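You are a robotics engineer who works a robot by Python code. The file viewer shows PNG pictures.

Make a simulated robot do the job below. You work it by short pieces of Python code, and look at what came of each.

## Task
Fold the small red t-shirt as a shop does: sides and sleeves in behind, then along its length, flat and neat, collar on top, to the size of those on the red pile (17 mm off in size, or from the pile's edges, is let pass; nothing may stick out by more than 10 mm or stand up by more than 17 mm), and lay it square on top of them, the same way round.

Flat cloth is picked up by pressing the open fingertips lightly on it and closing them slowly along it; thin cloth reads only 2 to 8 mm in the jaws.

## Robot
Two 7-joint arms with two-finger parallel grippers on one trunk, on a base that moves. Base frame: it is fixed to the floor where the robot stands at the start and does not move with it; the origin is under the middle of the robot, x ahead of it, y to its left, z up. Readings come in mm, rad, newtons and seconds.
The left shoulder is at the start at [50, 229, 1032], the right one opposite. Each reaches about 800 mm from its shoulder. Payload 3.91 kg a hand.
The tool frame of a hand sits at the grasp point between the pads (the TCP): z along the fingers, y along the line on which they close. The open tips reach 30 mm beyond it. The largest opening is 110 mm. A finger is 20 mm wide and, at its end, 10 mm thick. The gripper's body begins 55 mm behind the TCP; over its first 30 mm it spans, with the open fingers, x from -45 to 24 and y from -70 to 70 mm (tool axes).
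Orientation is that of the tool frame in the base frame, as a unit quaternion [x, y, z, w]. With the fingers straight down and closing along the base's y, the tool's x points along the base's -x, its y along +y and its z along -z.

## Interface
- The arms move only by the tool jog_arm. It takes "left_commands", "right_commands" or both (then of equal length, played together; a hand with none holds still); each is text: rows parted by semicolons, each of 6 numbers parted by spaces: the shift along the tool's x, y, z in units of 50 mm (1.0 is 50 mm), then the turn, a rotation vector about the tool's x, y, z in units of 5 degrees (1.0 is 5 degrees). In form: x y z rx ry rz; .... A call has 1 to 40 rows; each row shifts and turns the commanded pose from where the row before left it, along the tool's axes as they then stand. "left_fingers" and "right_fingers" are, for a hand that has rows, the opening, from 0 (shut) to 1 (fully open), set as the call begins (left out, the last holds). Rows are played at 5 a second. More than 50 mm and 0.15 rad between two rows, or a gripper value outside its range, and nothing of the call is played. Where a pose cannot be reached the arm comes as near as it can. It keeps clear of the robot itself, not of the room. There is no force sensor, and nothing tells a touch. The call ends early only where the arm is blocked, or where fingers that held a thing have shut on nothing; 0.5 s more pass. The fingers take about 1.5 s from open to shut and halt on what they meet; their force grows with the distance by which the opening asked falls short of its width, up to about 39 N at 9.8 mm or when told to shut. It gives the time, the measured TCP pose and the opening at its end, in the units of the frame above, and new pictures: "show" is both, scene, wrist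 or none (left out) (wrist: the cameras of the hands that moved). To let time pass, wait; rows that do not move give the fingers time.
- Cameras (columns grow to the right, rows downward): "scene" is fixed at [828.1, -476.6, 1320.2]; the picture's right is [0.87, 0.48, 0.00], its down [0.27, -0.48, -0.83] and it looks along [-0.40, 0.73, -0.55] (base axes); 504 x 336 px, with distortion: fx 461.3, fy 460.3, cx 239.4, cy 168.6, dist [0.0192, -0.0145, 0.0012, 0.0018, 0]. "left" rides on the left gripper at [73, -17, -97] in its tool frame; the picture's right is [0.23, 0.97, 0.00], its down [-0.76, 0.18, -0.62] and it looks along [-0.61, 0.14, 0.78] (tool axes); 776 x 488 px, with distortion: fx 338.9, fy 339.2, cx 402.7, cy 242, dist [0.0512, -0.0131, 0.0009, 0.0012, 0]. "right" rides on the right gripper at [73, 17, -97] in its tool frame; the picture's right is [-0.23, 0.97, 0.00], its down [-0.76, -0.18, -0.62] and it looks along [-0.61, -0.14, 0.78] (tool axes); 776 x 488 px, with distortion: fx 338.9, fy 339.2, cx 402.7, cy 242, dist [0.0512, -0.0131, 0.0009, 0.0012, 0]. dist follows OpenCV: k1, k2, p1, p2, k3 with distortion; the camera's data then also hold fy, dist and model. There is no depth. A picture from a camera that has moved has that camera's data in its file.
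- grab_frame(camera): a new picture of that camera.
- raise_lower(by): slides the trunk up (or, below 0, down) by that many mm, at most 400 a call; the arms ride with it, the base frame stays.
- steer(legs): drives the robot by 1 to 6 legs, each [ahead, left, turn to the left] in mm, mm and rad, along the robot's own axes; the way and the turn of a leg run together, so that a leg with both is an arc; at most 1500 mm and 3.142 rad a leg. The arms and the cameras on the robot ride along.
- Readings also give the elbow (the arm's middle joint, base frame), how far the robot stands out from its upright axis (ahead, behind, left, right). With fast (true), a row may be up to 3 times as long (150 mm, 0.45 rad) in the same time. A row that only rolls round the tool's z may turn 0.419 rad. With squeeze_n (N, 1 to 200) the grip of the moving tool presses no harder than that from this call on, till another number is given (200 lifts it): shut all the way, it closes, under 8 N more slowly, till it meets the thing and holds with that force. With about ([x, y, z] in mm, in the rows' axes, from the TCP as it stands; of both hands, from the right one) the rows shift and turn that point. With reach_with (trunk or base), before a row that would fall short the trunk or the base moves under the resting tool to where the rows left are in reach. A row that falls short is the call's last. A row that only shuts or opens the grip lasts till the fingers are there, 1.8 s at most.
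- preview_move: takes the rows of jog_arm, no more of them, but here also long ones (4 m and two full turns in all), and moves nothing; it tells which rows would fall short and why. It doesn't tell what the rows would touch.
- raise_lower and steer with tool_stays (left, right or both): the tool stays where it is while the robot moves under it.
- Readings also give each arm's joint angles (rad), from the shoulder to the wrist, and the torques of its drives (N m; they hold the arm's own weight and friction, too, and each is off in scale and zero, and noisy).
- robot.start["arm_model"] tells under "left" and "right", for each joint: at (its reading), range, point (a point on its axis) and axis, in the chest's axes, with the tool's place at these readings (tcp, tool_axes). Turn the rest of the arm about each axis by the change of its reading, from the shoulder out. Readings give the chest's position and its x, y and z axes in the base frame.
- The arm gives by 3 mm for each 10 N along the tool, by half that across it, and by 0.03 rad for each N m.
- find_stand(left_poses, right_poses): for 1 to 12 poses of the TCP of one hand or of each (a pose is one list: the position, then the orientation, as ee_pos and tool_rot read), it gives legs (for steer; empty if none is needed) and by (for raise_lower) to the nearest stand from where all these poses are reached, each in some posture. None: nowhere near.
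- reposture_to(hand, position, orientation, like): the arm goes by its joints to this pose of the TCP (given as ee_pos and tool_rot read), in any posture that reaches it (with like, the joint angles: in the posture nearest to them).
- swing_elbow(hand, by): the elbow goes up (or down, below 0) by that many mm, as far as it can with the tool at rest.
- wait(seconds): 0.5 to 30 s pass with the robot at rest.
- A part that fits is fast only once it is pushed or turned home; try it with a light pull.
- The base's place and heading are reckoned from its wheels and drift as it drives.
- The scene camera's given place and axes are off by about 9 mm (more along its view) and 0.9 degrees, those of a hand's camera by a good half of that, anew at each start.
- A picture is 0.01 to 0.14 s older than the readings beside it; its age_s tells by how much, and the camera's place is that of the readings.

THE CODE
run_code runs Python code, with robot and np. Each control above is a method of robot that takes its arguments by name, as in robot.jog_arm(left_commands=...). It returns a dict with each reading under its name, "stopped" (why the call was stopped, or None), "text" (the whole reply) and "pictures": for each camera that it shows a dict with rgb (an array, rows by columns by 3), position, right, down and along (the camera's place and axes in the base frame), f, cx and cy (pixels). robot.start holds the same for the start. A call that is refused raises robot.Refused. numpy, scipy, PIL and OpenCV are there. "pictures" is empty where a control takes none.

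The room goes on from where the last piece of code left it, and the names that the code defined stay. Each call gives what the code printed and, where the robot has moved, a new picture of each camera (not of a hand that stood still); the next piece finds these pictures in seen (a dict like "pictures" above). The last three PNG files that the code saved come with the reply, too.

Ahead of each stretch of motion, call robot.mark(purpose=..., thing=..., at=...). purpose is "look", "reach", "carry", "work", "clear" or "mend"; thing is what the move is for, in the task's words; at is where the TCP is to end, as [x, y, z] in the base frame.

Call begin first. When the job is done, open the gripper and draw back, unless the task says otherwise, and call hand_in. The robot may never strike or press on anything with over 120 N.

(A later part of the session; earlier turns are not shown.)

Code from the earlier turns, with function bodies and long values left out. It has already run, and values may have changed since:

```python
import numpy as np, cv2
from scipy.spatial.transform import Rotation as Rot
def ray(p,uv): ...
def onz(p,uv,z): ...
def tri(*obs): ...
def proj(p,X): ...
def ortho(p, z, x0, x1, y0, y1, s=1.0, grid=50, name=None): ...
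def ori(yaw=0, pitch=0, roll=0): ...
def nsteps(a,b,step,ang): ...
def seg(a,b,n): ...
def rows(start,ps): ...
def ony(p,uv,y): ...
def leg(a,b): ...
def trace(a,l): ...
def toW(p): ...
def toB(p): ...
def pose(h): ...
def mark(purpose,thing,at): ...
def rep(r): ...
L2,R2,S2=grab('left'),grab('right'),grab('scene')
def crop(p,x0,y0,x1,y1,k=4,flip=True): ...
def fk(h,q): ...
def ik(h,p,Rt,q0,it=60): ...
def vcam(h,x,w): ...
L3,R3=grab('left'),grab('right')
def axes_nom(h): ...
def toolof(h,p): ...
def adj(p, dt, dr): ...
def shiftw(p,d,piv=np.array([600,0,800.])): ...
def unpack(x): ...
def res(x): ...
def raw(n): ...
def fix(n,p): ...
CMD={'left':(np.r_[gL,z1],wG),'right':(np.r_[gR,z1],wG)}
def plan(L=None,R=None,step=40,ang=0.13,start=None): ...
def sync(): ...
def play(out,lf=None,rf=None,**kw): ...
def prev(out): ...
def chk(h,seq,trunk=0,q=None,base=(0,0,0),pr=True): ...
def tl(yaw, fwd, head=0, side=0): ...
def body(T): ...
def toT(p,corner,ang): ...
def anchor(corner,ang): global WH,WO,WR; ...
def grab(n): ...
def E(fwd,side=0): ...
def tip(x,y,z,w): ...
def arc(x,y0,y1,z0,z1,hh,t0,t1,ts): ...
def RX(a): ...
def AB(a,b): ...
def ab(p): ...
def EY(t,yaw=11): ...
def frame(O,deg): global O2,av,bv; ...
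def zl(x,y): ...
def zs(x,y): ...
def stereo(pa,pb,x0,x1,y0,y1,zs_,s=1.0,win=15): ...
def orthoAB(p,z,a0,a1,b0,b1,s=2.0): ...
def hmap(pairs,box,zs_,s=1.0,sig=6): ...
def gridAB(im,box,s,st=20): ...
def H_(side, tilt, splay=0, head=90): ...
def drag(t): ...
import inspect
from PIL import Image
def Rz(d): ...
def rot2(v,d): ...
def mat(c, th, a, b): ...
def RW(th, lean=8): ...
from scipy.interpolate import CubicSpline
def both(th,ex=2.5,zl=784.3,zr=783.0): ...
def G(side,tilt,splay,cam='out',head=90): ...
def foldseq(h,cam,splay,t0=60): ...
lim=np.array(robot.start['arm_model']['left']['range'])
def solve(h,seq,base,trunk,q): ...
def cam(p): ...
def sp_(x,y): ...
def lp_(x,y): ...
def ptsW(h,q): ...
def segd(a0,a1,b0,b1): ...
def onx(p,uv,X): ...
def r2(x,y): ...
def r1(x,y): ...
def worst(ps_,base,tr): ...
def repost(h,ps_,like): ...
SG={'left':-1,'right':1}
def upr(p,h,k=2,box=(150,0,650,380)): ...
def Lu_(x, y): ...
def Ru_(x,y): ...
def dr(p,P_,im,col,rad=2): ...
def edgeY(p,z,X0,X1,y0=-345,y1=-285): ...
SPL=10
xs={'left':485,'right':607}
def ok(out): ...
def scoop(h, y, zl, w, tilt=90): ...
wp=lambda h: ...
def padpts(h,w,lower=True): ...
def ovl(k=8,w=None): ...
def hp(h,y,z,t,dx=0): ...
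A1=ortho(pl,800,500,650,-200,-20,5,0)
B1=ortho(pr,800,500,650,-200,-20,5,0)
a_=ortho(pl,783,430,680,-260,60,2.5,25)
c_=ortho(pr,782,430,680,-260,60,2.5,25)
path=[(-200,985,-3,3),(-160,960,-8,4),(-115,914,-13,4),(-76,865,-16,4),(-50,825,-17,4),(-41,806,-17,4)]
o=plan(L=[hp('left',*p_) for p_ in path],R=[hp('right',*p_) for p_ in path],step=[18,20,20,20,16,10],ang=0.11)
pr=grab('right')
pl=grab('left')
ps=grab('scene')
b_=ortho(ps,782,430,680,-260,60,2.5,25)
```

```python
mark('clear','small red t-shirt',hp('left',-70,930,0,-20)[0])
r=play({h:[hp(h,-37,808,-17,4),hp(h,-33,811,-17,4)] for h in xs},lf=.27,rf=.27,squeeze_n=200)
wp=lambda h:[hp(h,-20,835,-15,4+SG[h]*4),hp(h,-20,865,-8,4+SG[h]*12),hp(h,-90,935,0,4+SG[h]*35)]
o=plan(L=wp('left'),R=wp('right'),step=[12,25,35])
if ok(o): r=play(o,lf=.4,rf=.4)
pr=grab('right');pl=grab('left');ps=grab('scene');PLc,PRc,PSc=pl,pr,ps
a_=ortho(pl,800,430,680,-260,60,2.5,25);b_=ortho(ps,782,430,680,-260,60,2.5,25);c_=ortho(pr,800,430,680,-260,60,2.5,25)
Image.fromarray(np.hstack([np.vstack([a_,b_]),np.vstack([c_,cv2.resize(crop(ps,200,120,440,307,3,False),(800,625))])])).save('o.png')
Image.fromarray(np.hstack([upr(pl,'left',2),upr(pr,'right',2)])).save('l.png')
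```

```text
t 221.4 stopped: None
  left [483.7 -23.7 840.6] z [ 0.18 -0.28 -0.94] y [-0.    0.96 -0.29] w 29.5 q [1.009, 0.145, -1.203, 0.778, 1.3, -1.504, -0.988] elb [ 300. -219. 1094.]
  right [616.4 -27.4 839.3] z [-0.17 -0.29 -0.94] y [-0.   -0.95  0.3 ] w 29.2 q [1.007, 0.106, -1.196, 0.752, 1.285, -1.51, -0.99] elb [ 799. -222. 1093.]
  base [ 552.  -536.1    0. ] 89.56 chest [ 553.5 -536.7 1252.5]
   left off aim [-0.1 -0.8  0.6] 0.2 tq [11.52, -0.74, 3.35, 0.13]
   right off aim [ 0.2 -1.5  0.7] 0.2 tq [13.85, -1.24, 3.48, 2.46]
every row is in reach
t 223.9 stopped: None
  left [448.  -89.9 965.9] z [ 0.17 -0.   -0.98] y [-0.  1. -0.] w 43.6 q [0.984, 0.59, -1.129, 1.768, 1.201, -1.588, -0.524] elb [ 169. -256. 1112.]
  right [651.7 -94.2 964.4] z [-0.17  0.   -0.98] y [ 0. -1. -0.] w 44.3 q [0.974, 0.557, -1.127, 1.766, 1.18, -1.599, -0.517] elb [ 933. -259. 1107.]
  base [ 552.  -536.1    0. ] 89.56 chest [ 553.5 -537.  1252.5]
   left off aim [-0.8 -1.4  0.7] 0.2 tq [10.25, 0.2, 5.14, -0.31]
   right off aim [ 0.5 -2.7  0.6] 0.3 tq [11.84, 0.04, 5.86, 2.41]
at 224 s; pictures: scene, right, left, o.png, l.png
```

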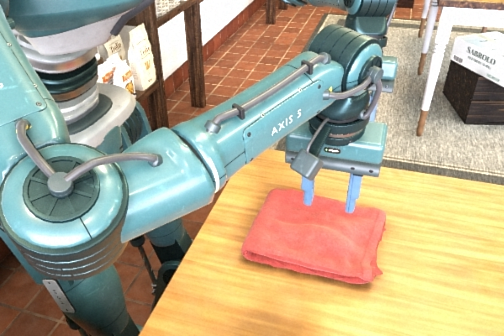

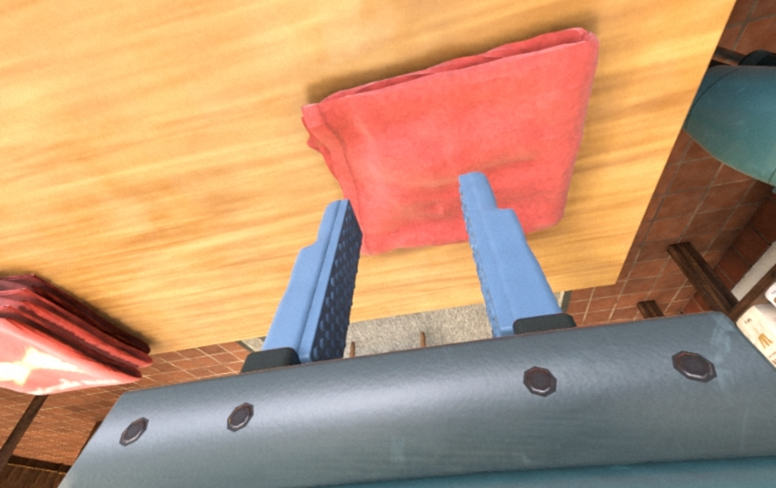

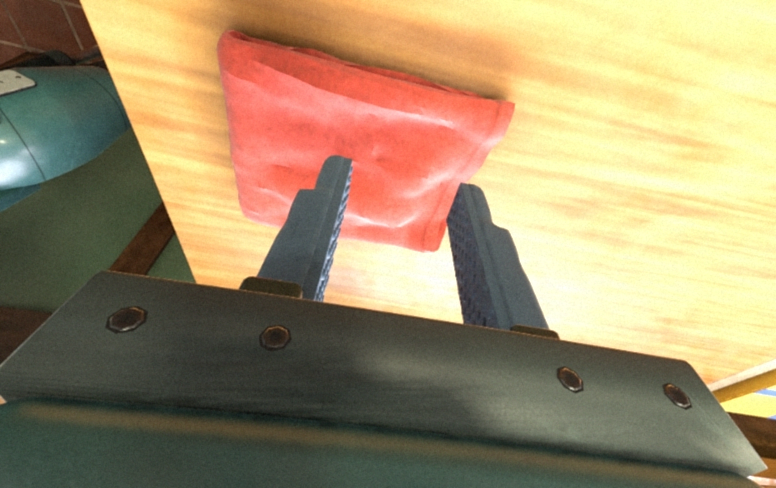

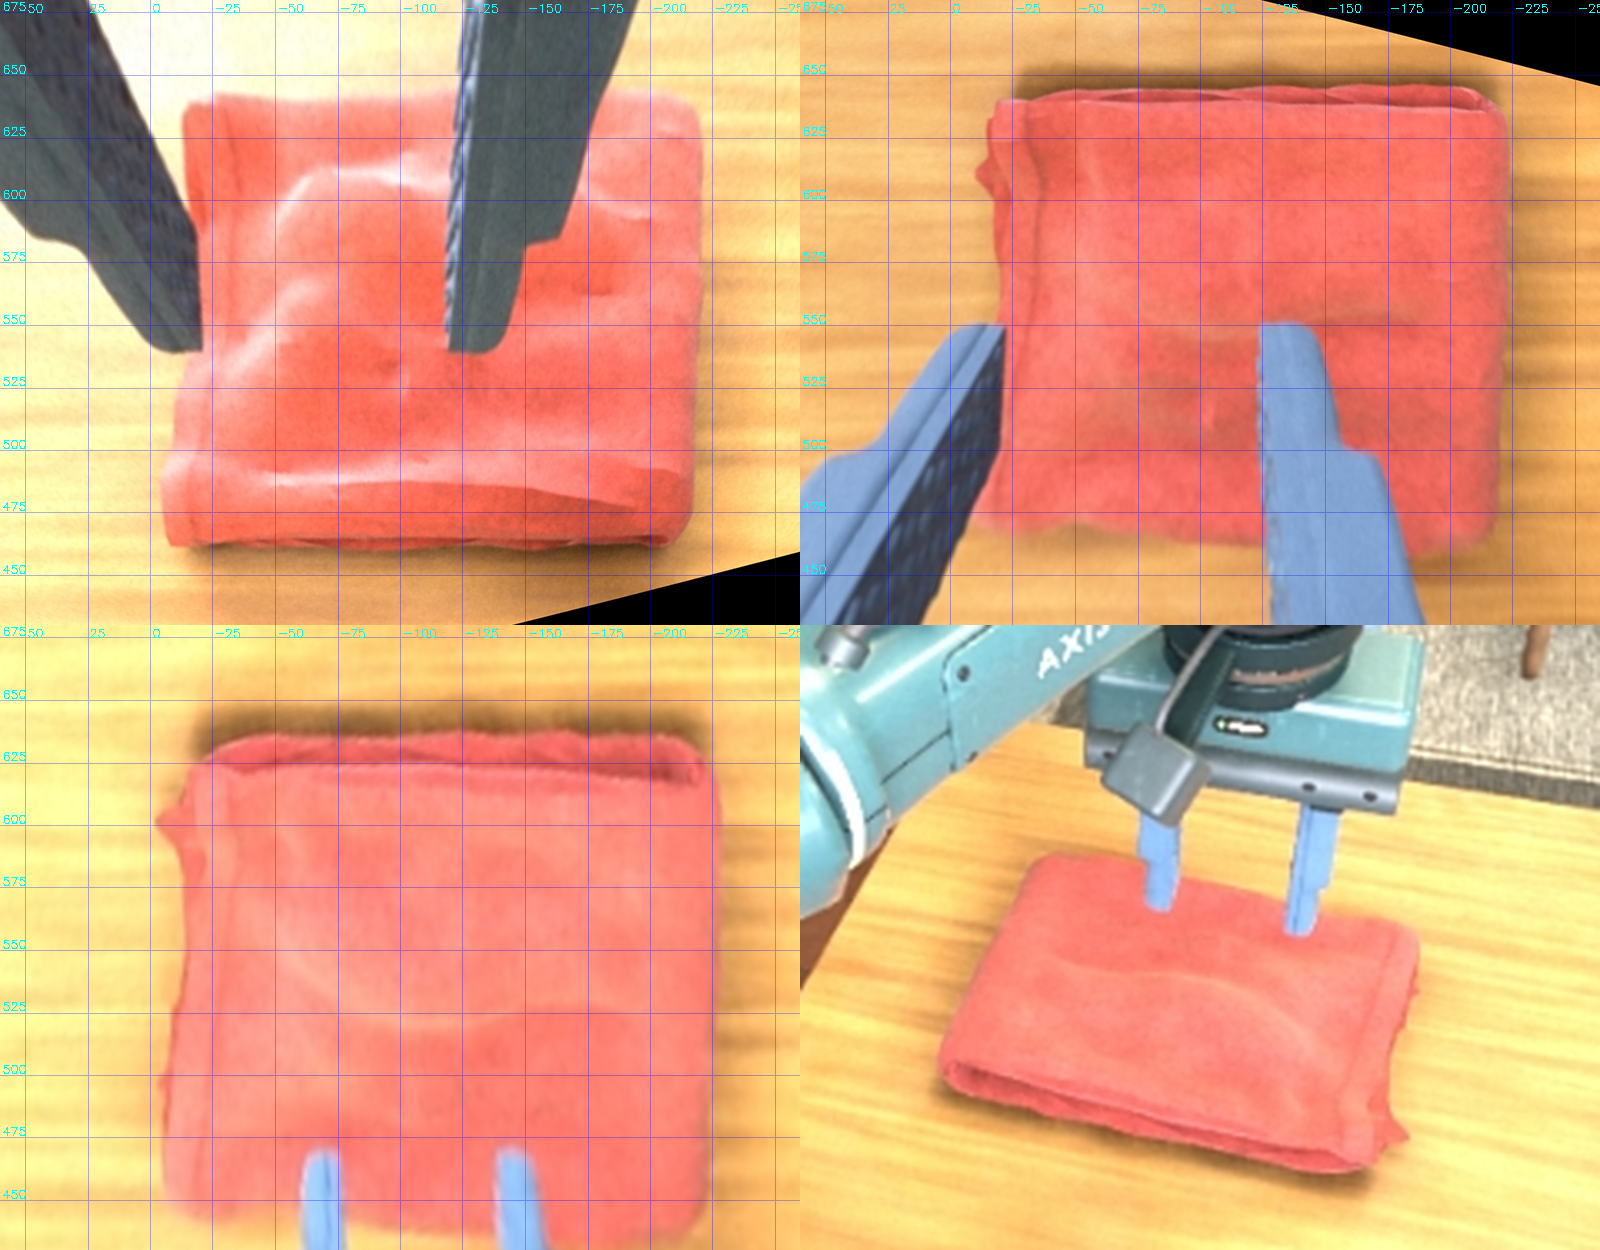

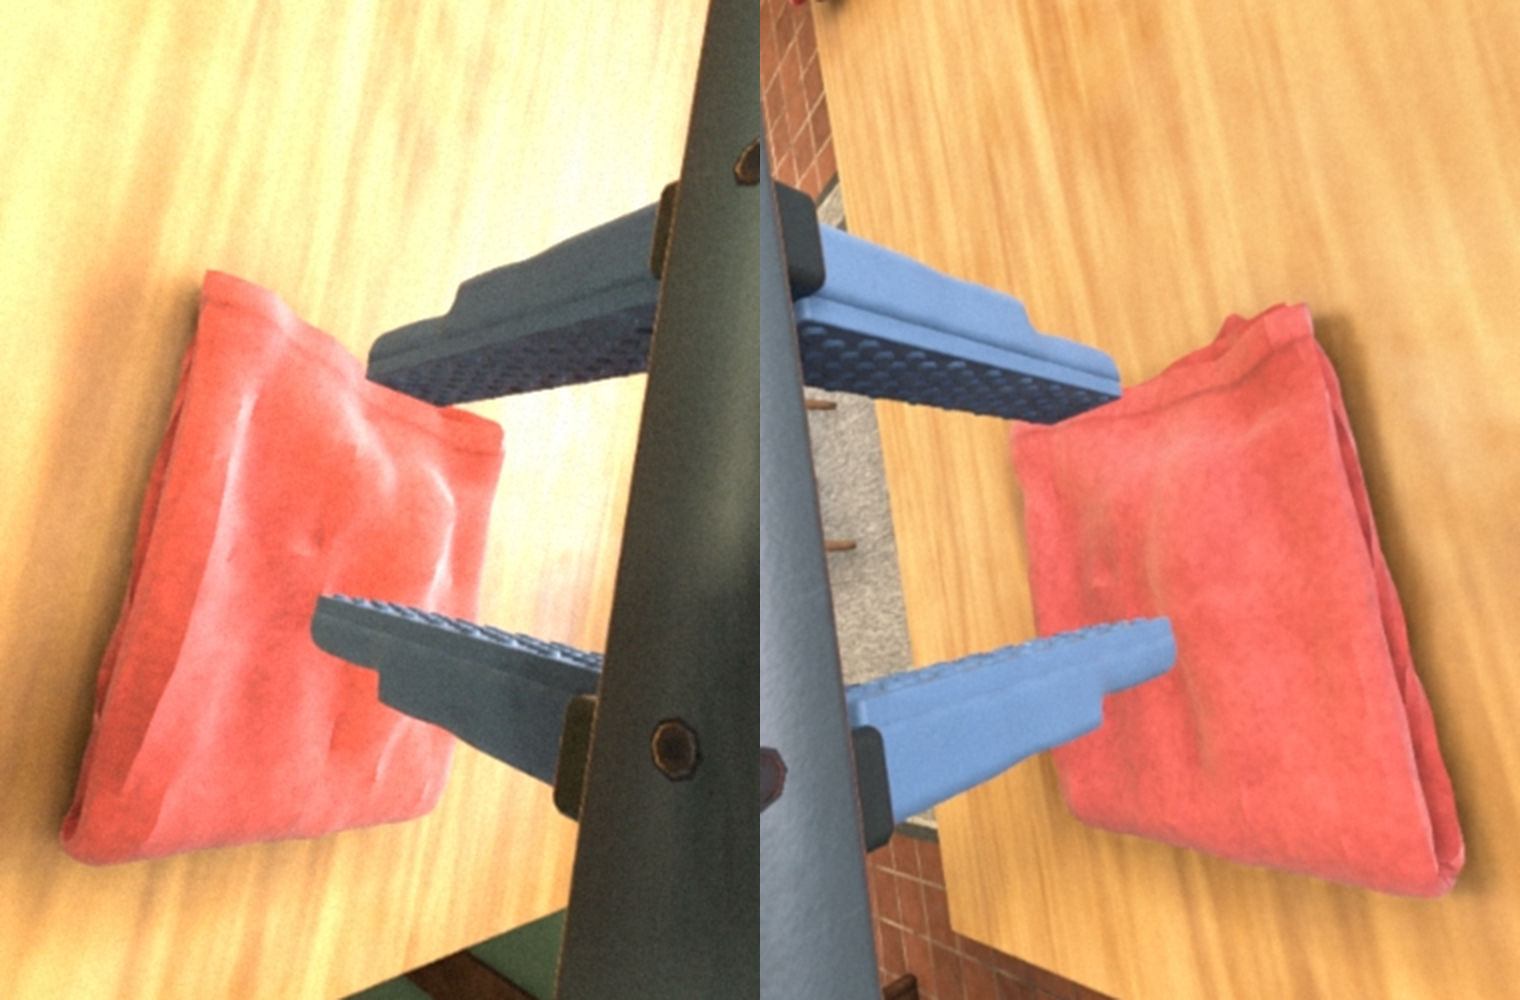

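```python
print('hem c2',tri((pl,Lu_(207,271)),(pr,Ru_(1013,423))))
print('hem c1',tri((pl,Lu_(503,428)),(pr,Ru_(1308,304))))
print('dimple',tri((pl,Lu_(320,545)),(pr,Ru_(1103,583))))
frame((650,-240),-90)
zs=list(range(780,830,1))
H1,C1=hmap([(pl,pr)],(0,270,0,200),zs,1.0,7)
print('    ',' '.join('%3d'%x for x in np.arange(650,450,-12)))
for a in range(18,245,12): print('%4d'%(a-240),' '.join('%3d'%(H1[a,b]-779) if C1[a,b]>.3 else '  .' for b in range(0,200,12)))
a_=ortho(L3,835,270,560,340,600,3,25);b_=ortho(L2,835,270,560,340,600,3,25)
Image.fromarray(np.hstack([a_,b_])).save('o.png')
Image.fromarray(np.vstack([crop(pr,0,255,170,405,6,False)])).save('o2.png')
```

```text
hem c2 (array([464.9,  -6.2, 792.8]), [0.5, 0.5])
hem c1 (array([639.4, -16.1, 797.7]), [2.6, 2.6])
dimple (array([ 526.8, -101.4,  811.4]), [2.9, 2.9])
     650 638 626 614 602 590 578 566 554 542 530 518 506 494 482 470 458
-222  13  11  10  11  38  42  31  14  34  43  42  49  32  33  33  24  46
-210  13  19  19  27  38  50  42  48  35  43  42  50  42  34  26  23  46
-198  14  33   .  34  46  46  45  48  48  47  50  50  50  38  41  22  28
-186   .   .  14  47  34   .  20  19  33  32  32   1   1  28   .   .  29
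-174   .   .   .   .  27  25  45  19  32  32  31   1   2   2   3   .   1
-162  41   .   .   .   .   .   .  20  32  13   2  29  29  15   1   .   .
-150   .  49   .   .   .   .   .   8   .   .   .   .   2  15   .   .   .
-138   .   .  43   .   .   .   .   .   .   .   .   .   8   .   .   .   .
-126   .   .   .  38   .  46  42   .   .   .   .   .   .   .   .   .  18
-114   9  28   2  27  48  27  30  12  19  19   8  28   .  46  41  50  18
-102  12  27  28  27  28  28  43  19  19  19  30  30  40  41  41  50  17
 -90  14   4   4  25   3   .   .   .  19  19   3  30   9   9  41  50  17
 -78  14   4   4   3   2  47   .   .  21  19  45  44  19  37  41  49  16
 -66  13   5  25  27   .  28  47  22  22   .  45  44  18  20  40  47  20
 -54  14  25  24  24  20  28  42   1  19   .  28  17   .  23  40  30  20
 -42  12  26  25  20  19  26  25   1  15  23  20  40   .  11  41  21  22
 -30  17  17  19  18  18  31   .   1  13  49  46   .   .  12  40  14  15
 -18  20  21  21  30   1   .   .   .  47  48  48   .   .   2  50  49  13
  -6   .  24  21  27   .   .   .   .   .   4   .  12   .   1   1   .  12
at 224 s; pictures: o.png, o2.png
```

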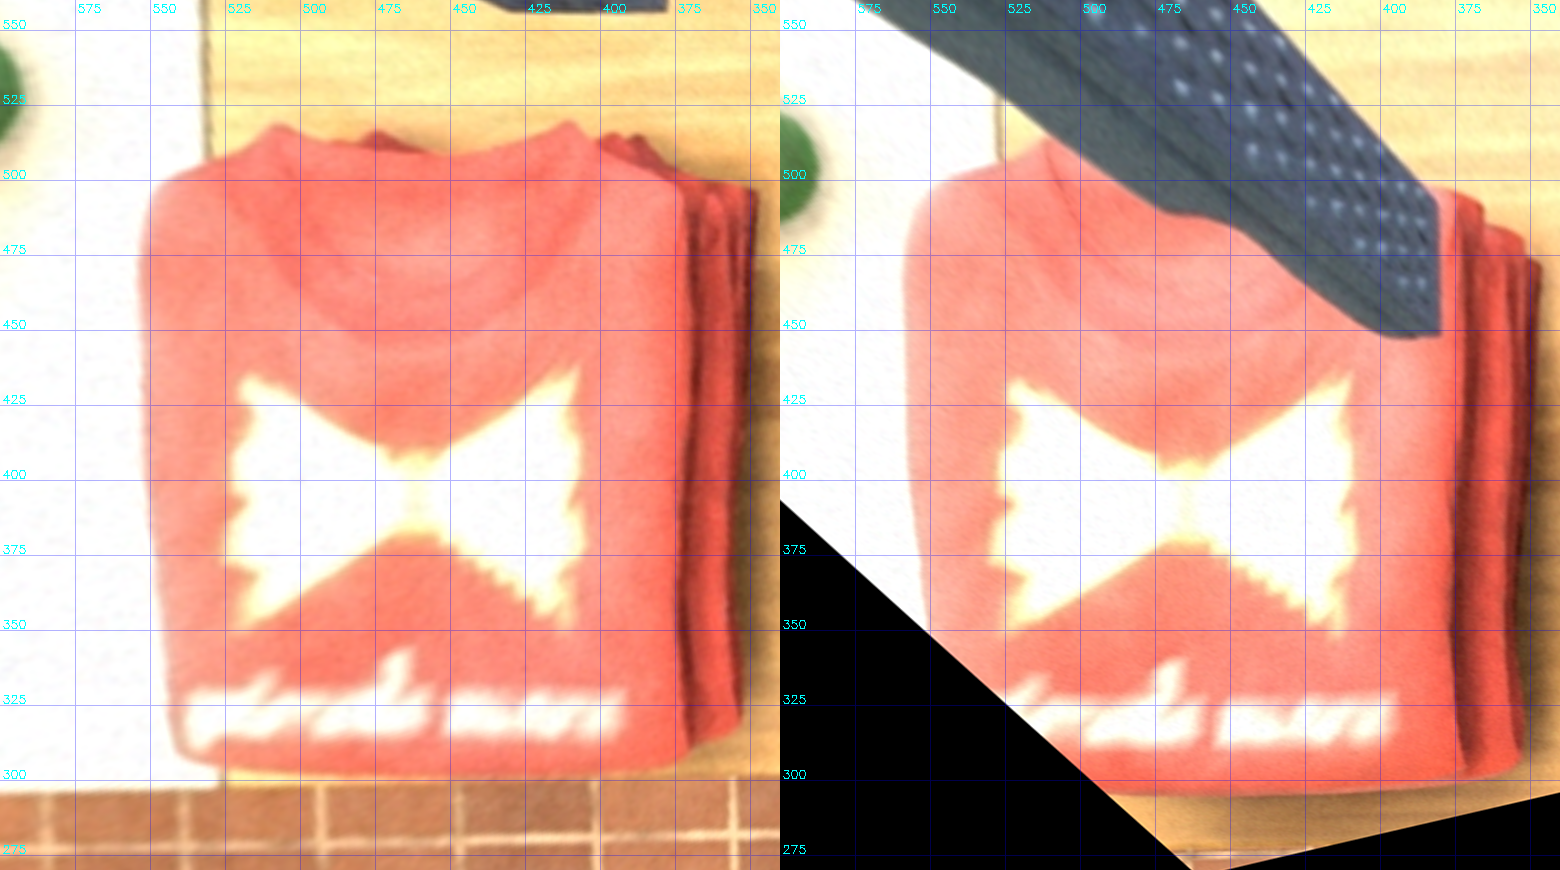

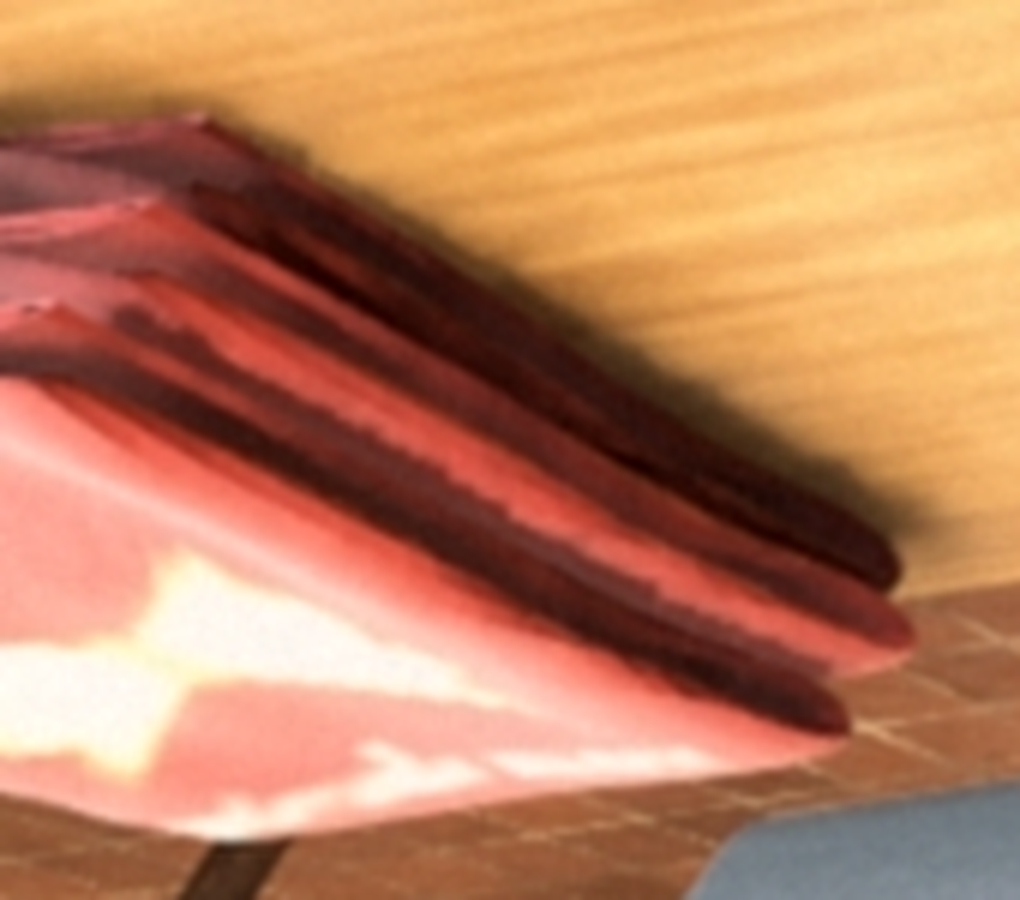

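```python
def LW(th): return Rz(th)*ori(0)
print(LW(0).apply([1,0,0]),pose('left')[1].apply([1,0,0]))
C0=np.array([556.,-132.])
Ls=[tip(*C0-[25,-10],880,LW(0))]
Rs=[hp('right',-190,975,0,95)]
o=plan(L=Ls,R=Rs,step=25)
if ok(o):
    mark('reach','small red t-shirt',tip(*C0,790,LW(0))[0]);r=play(o,lf=1.0)
pr=grab('right');pl=grab('left');PLd,PRd=pl,pr
zs=list(range(780,830,1))
H1,C1=hmap([(PLc,PLd)],(0,270,0,200),zs,1.0,6);H2,C2=hmap([(PRc,PRd)],(0,270,0,200),zs,1.0,6)
for H__,C__,z0 in((H1,C1,780.5),(H2,C2,779)):
    print('    ',' '.join('%3d'%x for x in np.arange(650,450,-12)))
    for a in range(18,245,12): print('%4d'%(a-240),' '.join('%3d'%(H__[a,b]-z0) if C__[a,b]>.4 else '  .' for b in range(0,200,12)))
print(np.round(onz(ps,(419,136),0)),np.round(onz(ps,(423,47),0)),np.round(onz(ps,(482,122),0)))
```

```text
[-1.  0.  0.] [-0.99 -0.   -0.17]
every row is in reach
t 225.4 stopped: None
  left [ 530.5 -122.6  910.5] z [ 0. -0. -1.] y [-0.  1. -0.] w 109.9 q [0.963, 0.307, -1.311, 1.649, 1.0, -1.655, -0.323] elb [ 251. -234. 1085.]
  right [ 707.  -193.6 1003.7] z [-0.17  0.01 -0.98] y [ 0.   -1.   -0.01] w 44.3 q [0.89, 0.859, -1.037, 2.236, 1.278, -1.651, -0.354] elb [1007. -316. 1125.]
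  base [ 552.  -536.1    0. ] 89.56 chest [ 553.4 -536.7 1252.5]
   left off aim [-0.5 -0.6  0.5] 0.2 tq [9.48, -1.45, 4.48, 0.41]
   right off aim [-0.2 -2.1 -0.1] 0.3 tq [8.6, 1.91, 5.12, 1.46]
     650 638 626 614 602 590 578 566 554 542 530 518 506 494 482 470 458
-222  13   .   .   .   .   .   6  13   0   8  20   2   .  33   .   .   .
-210  16  22  28  33   .   .   .   .  30  32  29  29  36   .   .   .   .
-198  17  22  29  33  38   .   .   .   .  34  37  34  34  28  31   .   .
-186   .   .   .  30  35  33  35  36  28  31  32  31  31  36  40   .   .
-174   .   .   .   .   .  33  36  28  28  29  30  28  28   .  18  25   .
-162   .   .   .   .   .   .   .   .  27  28  28  26  28  31  28  32   .
-150   .   .   .   .   .   .   .   .  27  25  26  27  28  31  36  42  48
-138   .   9  19   .   .   .   .   .   .   .  24  26  27  30  44   0   8
-126   .   .   .   .   .   .   .  31   .   .  22  27  27  30  34   7  15
-114  18  21  23  29  33  37  41  37  35  34  28  28  27  30  33  16  22
-102  19  22  26  29  33  39  41  42  33  31  30  30  26  27  31  21  27
 -90  20  23  25  28  33  37  40  42  33  30  30  29  23  25  29  28   .
 -78  19  22  25  28  31  34  37  37  31  32  31  24  22  24  27  28   .
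 -66  19  21  23  27  29  32  35  30  29  31  29  24  19  21  25   0  45
 -54  20  21  21  24  24  27  27  23  25  29  29  26  21  21  23   0   .
 -42  21  23  25  22  20  16  18  14  14  20  25  24  24  22  23   0   5
 -30  24  26  27  25  19  14  12  12  11  11  16  21  23  24  26   0   0
 -18  23  28  23  23  17   8   9  10   .   .  12  19  21  22  25  24   0
  -6  14  17  20  48  25   1   6  41   .   1  13  17  17  20  22  19  10
     650 638 626 614 602 590 578 566 554 542 530 518 506 494 482 470 458
-222   7   8  12  15  10  15  16  15  17  15  12  12   9  22  21  28  26
-210   1  10   .  31   .   .  18   .  18  16  12   .  24  22  32  30  26
-198   1   1   8  35  36  33  33  35   .   .   .  33  32   .   .   .  26
-186   1   1  10  34  34  35  36  35  32  32  16   .  30  28   .   .  44
-174   1   1  33  32  33  36  38  34  28  30  28   .   .  27   .   .  44
-162   1   1  30  28  28  36  35  30  18   5   .   .   .  29  21   .   .
-150   1   1   4  26  26  35  35   .   .   .   .   5   2   .   .   .   .
-138   1   1   3  28  29  33  34  33   .   .   .   .   .   .   .   .   .
-126   1   2   6  28  30  38  38  34  17   6   .   .   .   .   4   .  40
-114   1   1   5  27  29  33  38   .   .   .   .   .   .   .   .  21  15
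-102   2   1   1  26  26   .   .   .   .   .   .   .   5   2  45  35  20
 -90   2   2   1  22  27   .   .   .   .   .   .   1   .   .   .  33  22
 -78   1   1  24  23  25  35   .   .   .   .   .   .   .   .   .   .   .
 -66   1   1  23  20  21  29  29  29   .   .   .  50  47  45   .   .   .
 -54   1   2  23  20  19  24  21  18  22   .   .   .   .   .   .   .   .
 -42   1   1  25  19  16  15  14  11  12  12   .   .   .   .   .   .   .
 -30   1   1  23  18  15  13  11   8   8  10  17   .   .   .   .   .   .
 -18   1   1  19  14  10  10   8   4   3  19  17   .   .   .   .   .   .
  -6   4   1  18  13   3   8   7   4   1   1  13   8   .   .  48   .   .
[-1287.   204.     0.] [-2779.   233.     0.] [-1559.   551.     0.]
at 225 s; pictures: scene, right, left
```

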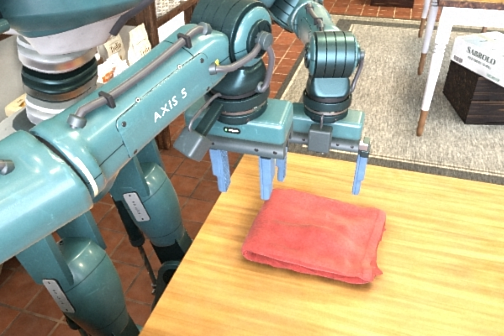

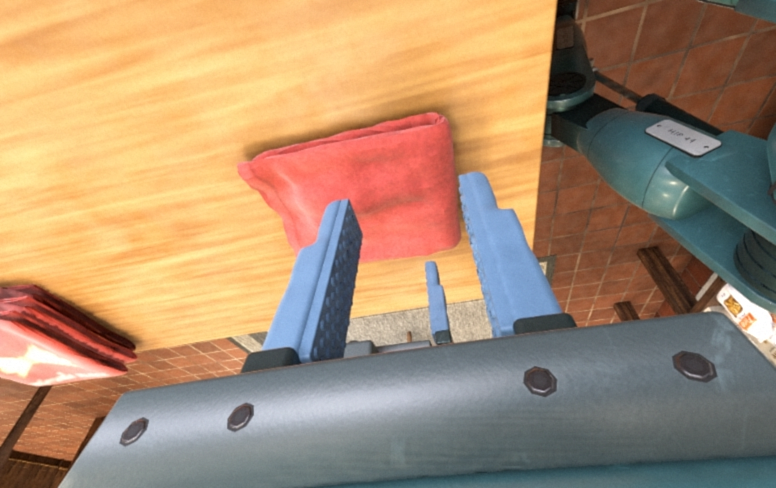

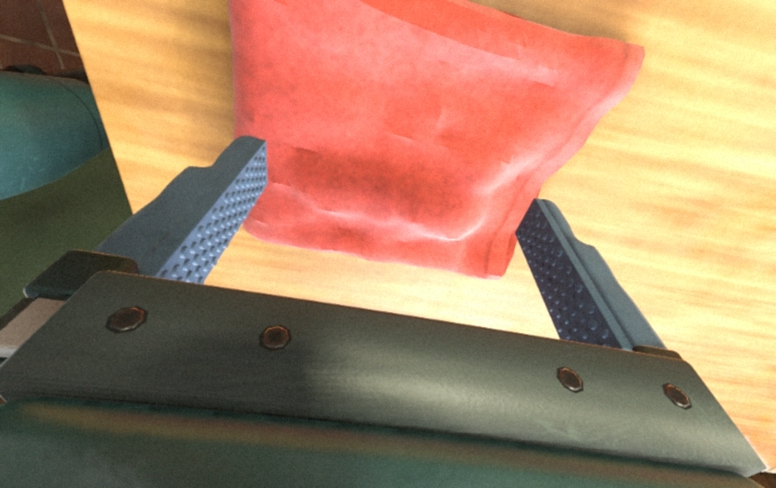

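```python
def LW(th): return Rz(th)*Rot.from_euler('x',1.3,degrees=True)*ori(0)
C0=np.array([570.,-141.]);ZP=789.5
o=plan(L=[tip(*C0,835,LW(0)),tip(*C0,ZP,LW(0))],step=[22,12])
if ok(o):
    mark('work','small red t-shirt',o['left'][-1][0]);r=play(o,lf=100/110)
pr=grab('right');pl=grab('left');ps=grab('scene');PLe,PRe=pl,pr
a_=ortho(pr,800,430,680,-260,60,2.5,25);b_=ortho(ps,785,430,680,-260,60,2.5,25)
Image.fromarray(np.hstack([a_,b_])).save('o.png')
```

```text
every row is in reach
t 227.2 stopped: None
  left [ 570.4 -142.9  821.4] z [-0.    0.03 -1.  ] y [-0.01  1.    0.03] w 99.7 q [0.841, 0.176, -1.424, 1.454, 0.834, -1.48, -0.305] elb [ 292. -253. 1049.]
  right [ 706.9 -193.7 1003.8] z [-0.17  0.   -0.98] y [ 0. -1. -0.] w 44.3 q [0.89, 0.857, -1.038, 2.234, 1.279, -1.651, -0.354] elb [1007. -315. 1125.]
  base [ 552.  -536.1    0. ] 89.56 chest [ 553.4 -537.1 1252.6]
   left off aim [ 0.4 -1.2  1.9] 0.3 tq [7.67, -1.93, 3.5, 0.66]
at 227 s; pictures: scene, left, o.png
```

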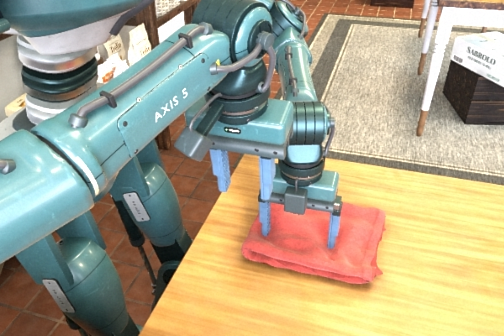

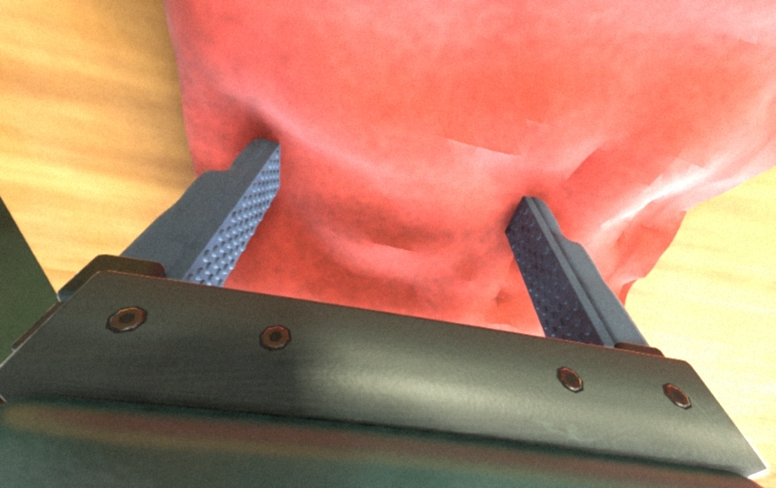

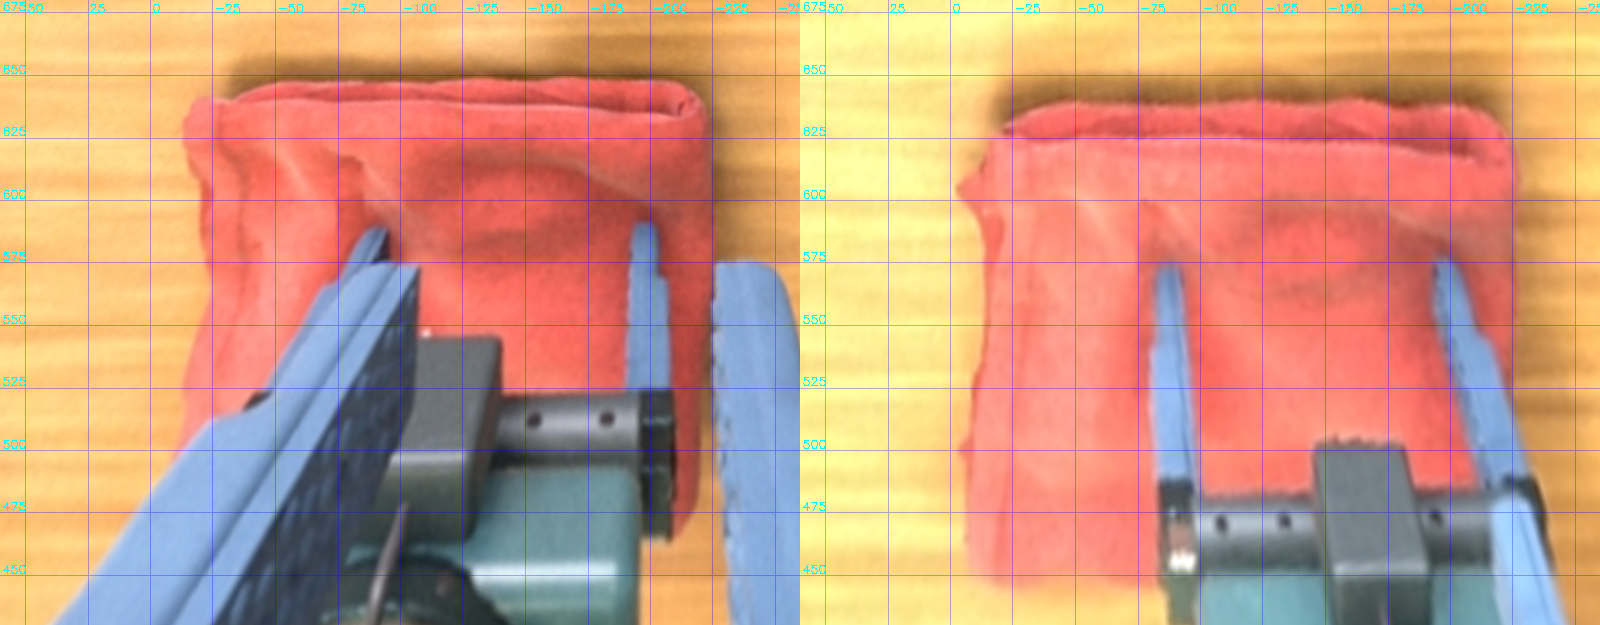

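```python
ZP=788.3
kt=np.linspace(0,1,5);kv=np.array([[570,-141,0],[531,-100,29],[490,-60,61],[444,-31,85],[384,-22,91]],float);sp2=CubicSpline(kt,kv)
seq=[tip(*sp2(t)[:2],ZP,LW(min(91,sp2(t)[2]))) for t in np.linspace(0,1,21)[1:]]
o={'left':seq}
if ok(o):
    mark('carry','small red t-shirt',seq[-1][0]);r=play(o)
pr=grab('right');pl=grab('left');ps=grab('scene');PLf,PRf=pl,pr
a_=ortho(pr,790,220,500,-160,100,2.5,25);b_=ortho(ps,790,220,500,-160,100,2.5,25);c_=ortho(pl,790,220,500,-160,100,2.5,25)
Image.fromarray(np.hstack([a_,b_,c_])).save('o.png')
```

```text
every row is in reach
t 231.7 stopped: None
  left [386.1 -23.  820.6] z [-0.02  0.01 -1.  ] y [-1.   -0.02  0.02] w 99.7 q [0.782, 0.393, -1.005, 1.206, 0.82, -1.482, 0.663] elb [ 223. -271. 1052.]
  right [ 707.  -193.7 1003.8] z [-0.17  0.   -0.98] y [ 0. -1. -0.] w 44.3 q [0.892, 0.857, -1.037, 2.234, 1.281, -1.651, -0.354] elb [1007. -315. 1125.]
  base [ 552.  -536.1    0. ] 89.56 chest [ 553.5 -537.1 1252.3]
   left off aim [ 1.4 -1.   2.3] 0.5 tq [8.27, 0.95, 3.07, 0.12]
at 232 s; pictures: scene, left, o.png
```

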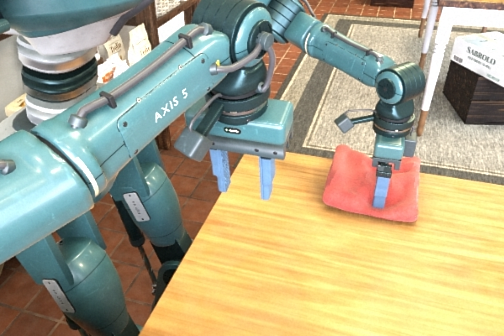

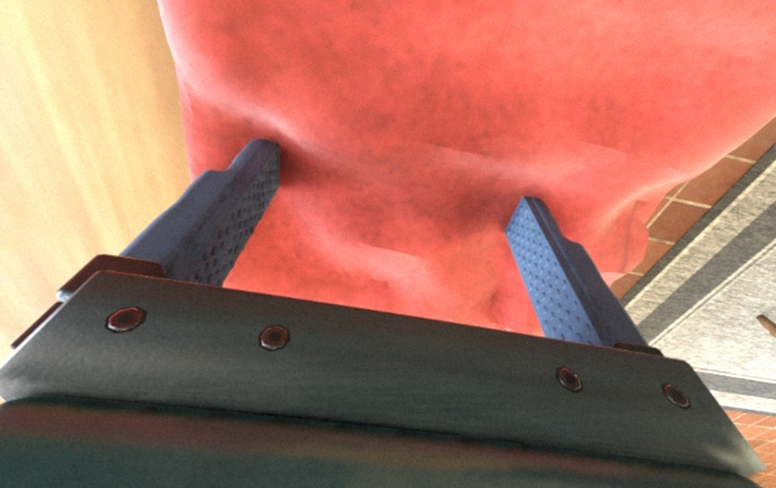

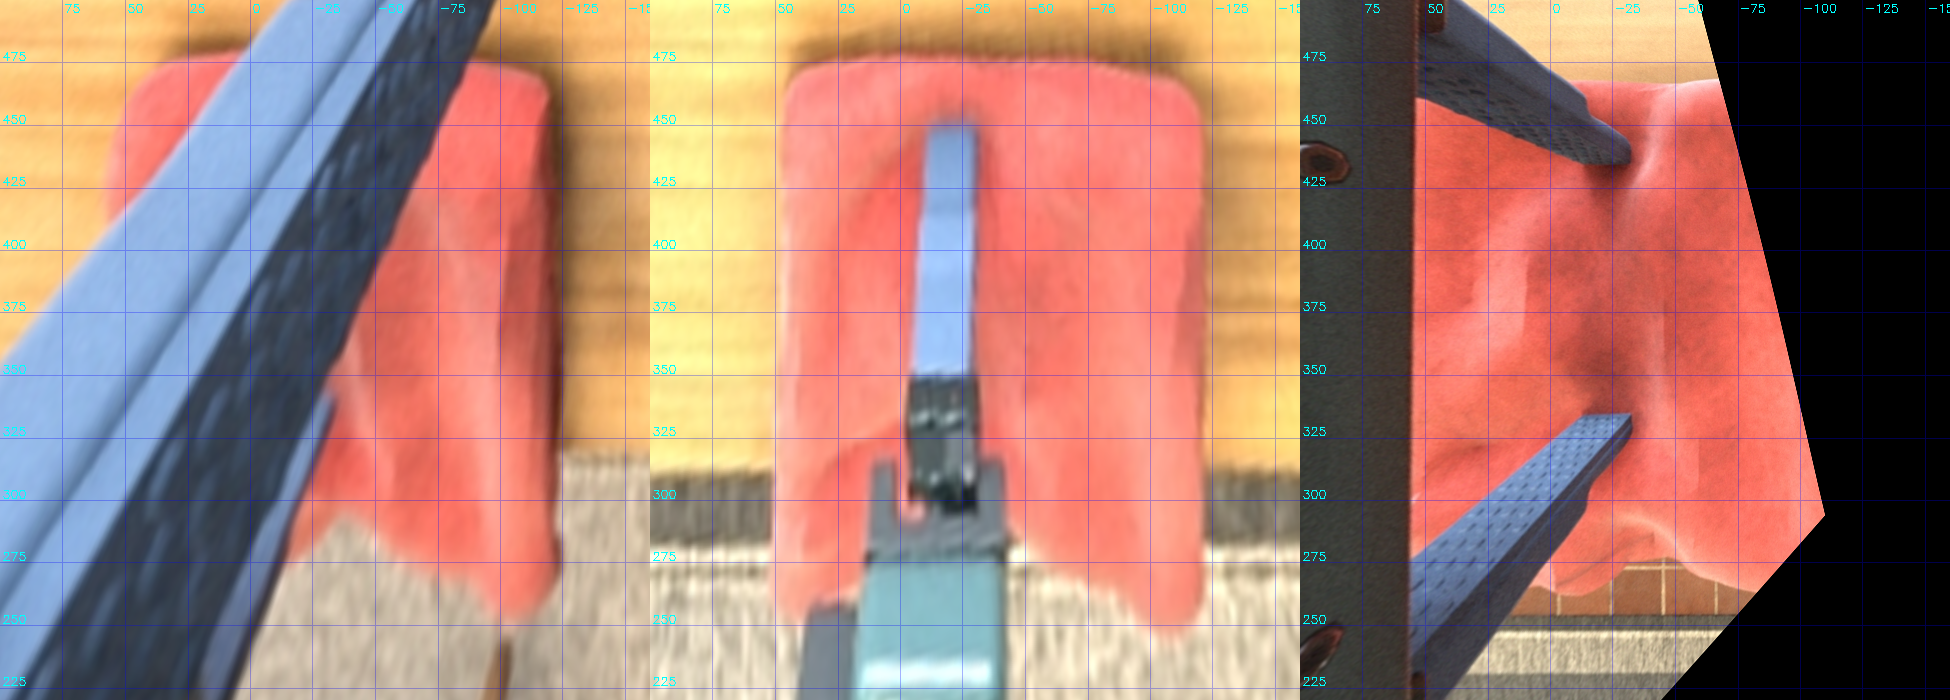

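```python
L0=CMD['left']
Ls=[(L0[0]+[0,0,45],L0[1]),tip(400,-70,915,Rz(55)*ori(0)),tip(437,-150,965,G('left',20,SPL))]
R1_=tip(667,-150,965,G('right',20,SPL));Rm_=seg(CMD['right'],R1_,3)
o=plan(L=Ls,R=Rm_,step=[18,35,35],ang=0.145)
if ok(o):
    mark('clear','small red t-shirt',Ls[-1][0]);r=play(o,lf=.55,rf=.55)
pr=grab('right');pl=grab('left');ps=grab('scene');PLg,PRg,PSg=pl,pr,ps
a_=ortho(pr,800,220,500,-160,100,2.5,25);b_=ortho(ps,800,220,500,-160,100,2.5,25)
Image.fromarray(np.hstack([a_,b_])).save('o.png')
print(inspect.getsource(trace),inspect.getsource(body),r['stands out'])
```

```text
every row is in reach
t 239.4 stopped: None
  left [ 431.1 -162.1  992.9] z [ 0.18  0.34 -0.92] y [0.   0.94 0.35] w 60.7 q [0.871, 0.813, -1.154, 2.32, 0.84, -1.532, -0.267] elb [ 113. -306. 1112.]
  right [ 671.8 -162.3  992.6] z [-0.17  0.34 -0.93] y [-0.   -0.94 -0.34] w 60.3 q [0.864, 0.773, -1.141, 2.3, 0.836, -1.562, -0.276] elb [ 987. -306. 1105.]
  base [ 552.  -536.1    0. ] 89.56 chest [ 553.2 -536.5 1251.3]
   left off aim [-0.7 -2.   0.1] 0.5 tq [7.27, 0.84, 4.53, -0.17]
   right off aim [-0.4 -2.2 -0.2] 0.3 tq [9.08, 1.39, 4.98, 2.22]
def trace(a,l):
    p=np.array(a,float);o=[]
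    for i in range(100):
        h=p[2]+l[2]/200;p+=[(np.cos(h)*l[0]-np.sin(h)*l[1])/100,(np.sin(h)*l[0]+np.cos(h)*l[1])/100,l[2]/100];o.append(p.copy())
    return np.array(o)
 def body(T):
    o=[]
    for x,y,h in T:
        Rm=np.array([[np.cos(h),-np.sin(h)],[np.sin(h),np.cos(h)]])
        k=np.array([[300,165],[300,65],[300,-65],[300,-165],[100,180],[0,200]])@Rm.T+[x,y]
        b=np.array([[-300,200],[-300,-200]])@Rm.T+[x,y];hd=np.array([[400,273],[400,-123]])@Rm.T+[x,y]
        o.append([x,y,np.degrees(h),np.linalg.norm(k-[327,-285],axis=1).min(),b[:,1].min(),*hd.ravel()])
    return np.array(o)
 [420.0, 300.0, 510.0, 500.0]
at 239 s; pictures: scene, right, left, o.png
```

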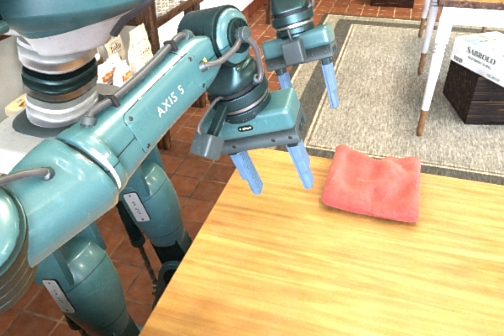

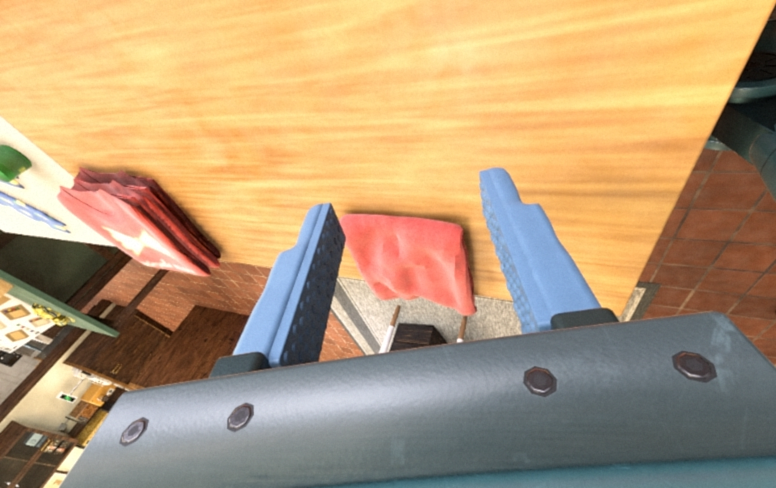

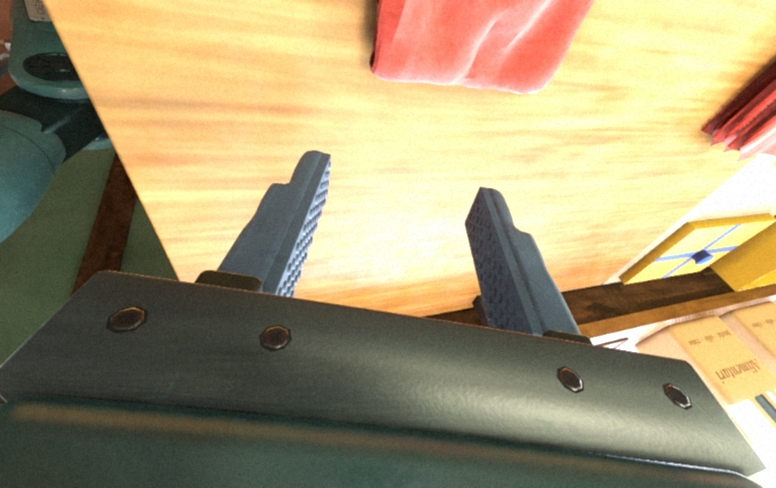

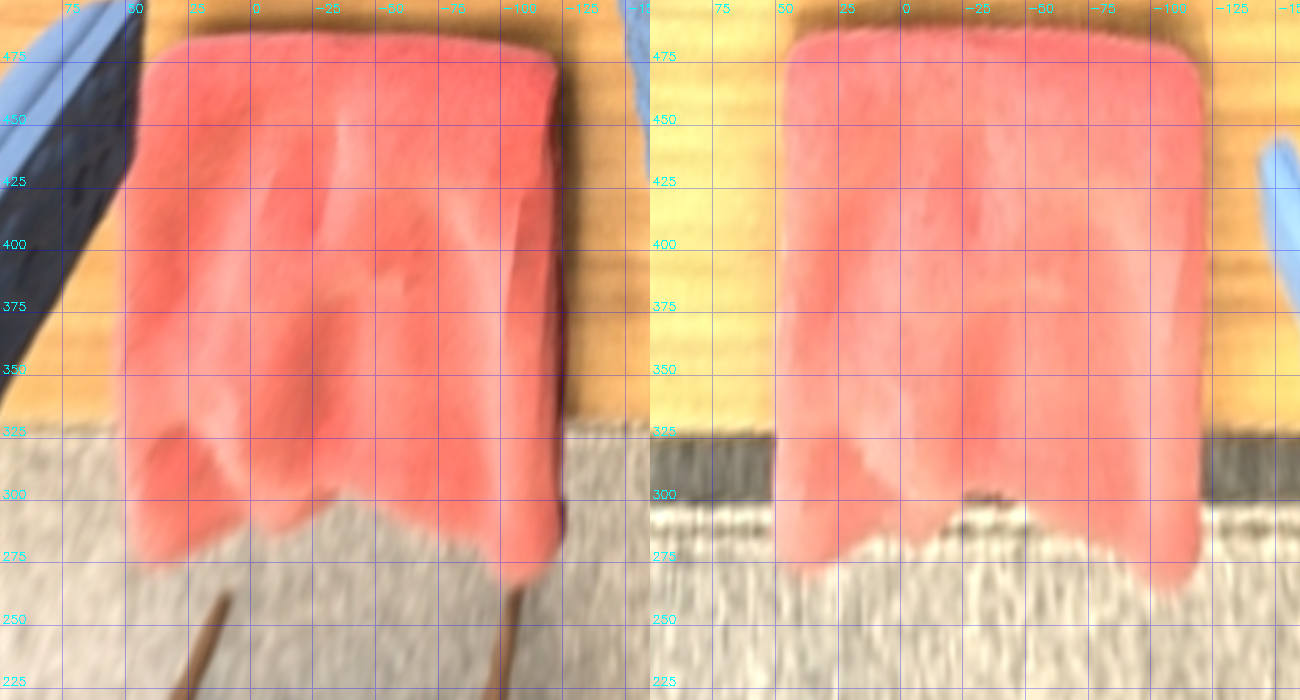

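```python
for bx in(-140,-200,-250):
  for tr in(-40,40):
    h='left'
    s=[tip(235,25,790,G(h,90,SPL,head=0)),tip(240,25,740,G(h,115,SPL,head=0)),tip(265,25,745,G(h,130,SPL,head=0)),tip(280,25,772,G(h,130,SPL,head=0))]
    Q,e=solve(h,s,(bx,-35,0),tr,np.array([.6,.5,-1.55,1.7,-.9,-1.1,.4]))
    print(bx,tr,round(e),Q[-1].round(2),'margin %.2f'%np.minimum(Q-lim[:,0],lim[:,1]-Q).min())
WP=[np.array([552,-536,np.radians(89.56)]),np.array([520,-655,np.radians(89.56)]),np.array([-40,-665,np.radians(68)]),np.array([-215,-35,0.])]
LEGS=[leg(WP[i],WP[i+1]) for i in range(3)];print(LEGS)
for i in range(3): print(body(trace(WP[i],LEGS[i])[::14])[:,:5].round())
for uv in[(163,147),(200,108),(273,25),(255,140),(330,15)]: print(uv,np.round(onz(ps,uv,0)))
```

```text
-140 -40 0 [ 0.33  0.51 -1.34  1.7  -1.95 -1.32  0.44] margin 0.13
-140 40 0 [ 0.31  0.39 -1.37  1.35 -2.04 -1.46  0.64] margin 0.38
-200 -40 0 [ 0.46  0.45 -1.33  1.55 -1.88 -1.29  0.54] margin 0.24
-200 40 0 [ 0.43  0.32 -1.37  1.18 -1.97 -1.44  0.74] margin 0.47
-250 -40 0 [ 0.57  0.4  -1.34  1.39 -1.83 -1.27  0.63] margin 0.36
-250 40 0 [ 0.53  0.24 -1.39  0.99 -1.91 -1.42  0.85] margin 0.52
[[-119.24223101155172, 31.085211007611548, 0.0], [-119.4754980600421, 550.5937939829665, -0.37629298672997735], [219.88988271767093, 658.1018055079152, -1.1868238913561442]]
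[[ 552. -537.   90.   79. -839.]
 [ 547. -554.   90.   66. -855.]
 [ 543. -571.   90.   55. -872.]
 [ 538. -587.   90.   49. -889.]
 [ 534. -604.   90.   47. -905.]
 [ 529. -620.   90.   52. -922.]
 [ 525. -637.   90.   62. -939.]
 [ 520. -654.   90.   74. -955.]]
[[  514.  -656.    89.    74.  -958.]
 [  437.  -670.    86.    83.  -982.]
 [  359.  -680.    83.    89. -1001.]
 [  280.  -685.    80.   111. -1015.]
 [  201.  -687.    77.   123. -1023.]
 [  122.  -684.    74.   141. -1027.]
 [   44.  -677.    71.   164. -1025.]
 [  -34.  -666.    68.   190. -1019.]]
[[  -45.  -660.    67.   193. -1014.]
 [ -113.  -591.    58.   198.  -951.]
 [ -168.  -511.    48.   205.  -868.]
 [ -209.  -423.    39.   214.  -767.]
 [ -235.  -329.    29.   223.  -651.]
 [ -245.  -233.    20.   234.  -522.]
 [ -239.  -136.    10.   245.  -386.]
 [ -217.   -42.     1.   256.  -245.]]
(163, 147) [ -770. -1122.     0.]
(200, 108) [-1264. -1101.     0.]
(273, 25) [-3027. -1078.     0.]
(255, 140) [-985. -660.    0.]
(330, 15) [-3477.  -621.     0.]
at 239 s; pictures: none, as the robot has not moved
```

```python
WP[1]=np.array([552,-660,np.radians(89.56)]);WP[2]=np.array([-40,-655,np.radians(68)]);WP[3]=np.array([-205,-35,0.])
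LEGS=[leg(WP[i],WP[i+1]) for i in range(3)]
print(min(body(trace(WP[i],LEGS[i]))[:,3].min() for i in range(3)),min(body(trace(WP[i],LEGS[i]))[:,4].min() for i in range(3)))
mark('reach','small red t-shirt',[170,80,990])
r=rep(robot.steer(legs=LEGS));sync()
pr=grab('right');pl=grab('left');ps=grab('scene');PLh,PRh=pl,pr
a_=ortho(pl,780,200,700,-420,200,1.4,25);b_=ortho(pr,779,200,700,-200,700,1.4,25)
Image.fromarray(a_).save('o.png');Image.fromarray(b_).save('o2.png')
```

```text
62.31139300760458 -1022.6461209537392
t 251.6 stopped: None
  left [160.7  98.3 993.1] z [ 0.34 -0.17 -0.92] y [0.94 0.03 0.34] w 60.7 q [0.873, 0.812, -1.152, 2.316, 0.843, -1.534, -0.265] elb [   9.  412. 1112.]
  right [ 167.3 -141.9  992.9] z [ 0.33  0.18 -0.93] y [-0.94 -0.02 -0.34] w 60.3 q [0.864, 0.773, -1.14, 2.3, 0.838, -1.562, -0.278] elb [  32. -460. 1105.]
  base [-212.8  -29.8    0. ] 1.33 chest [-210.5  -33.7 1251.1]
at 252 s; pictures: scene, right, left, o.png, o2.png
```

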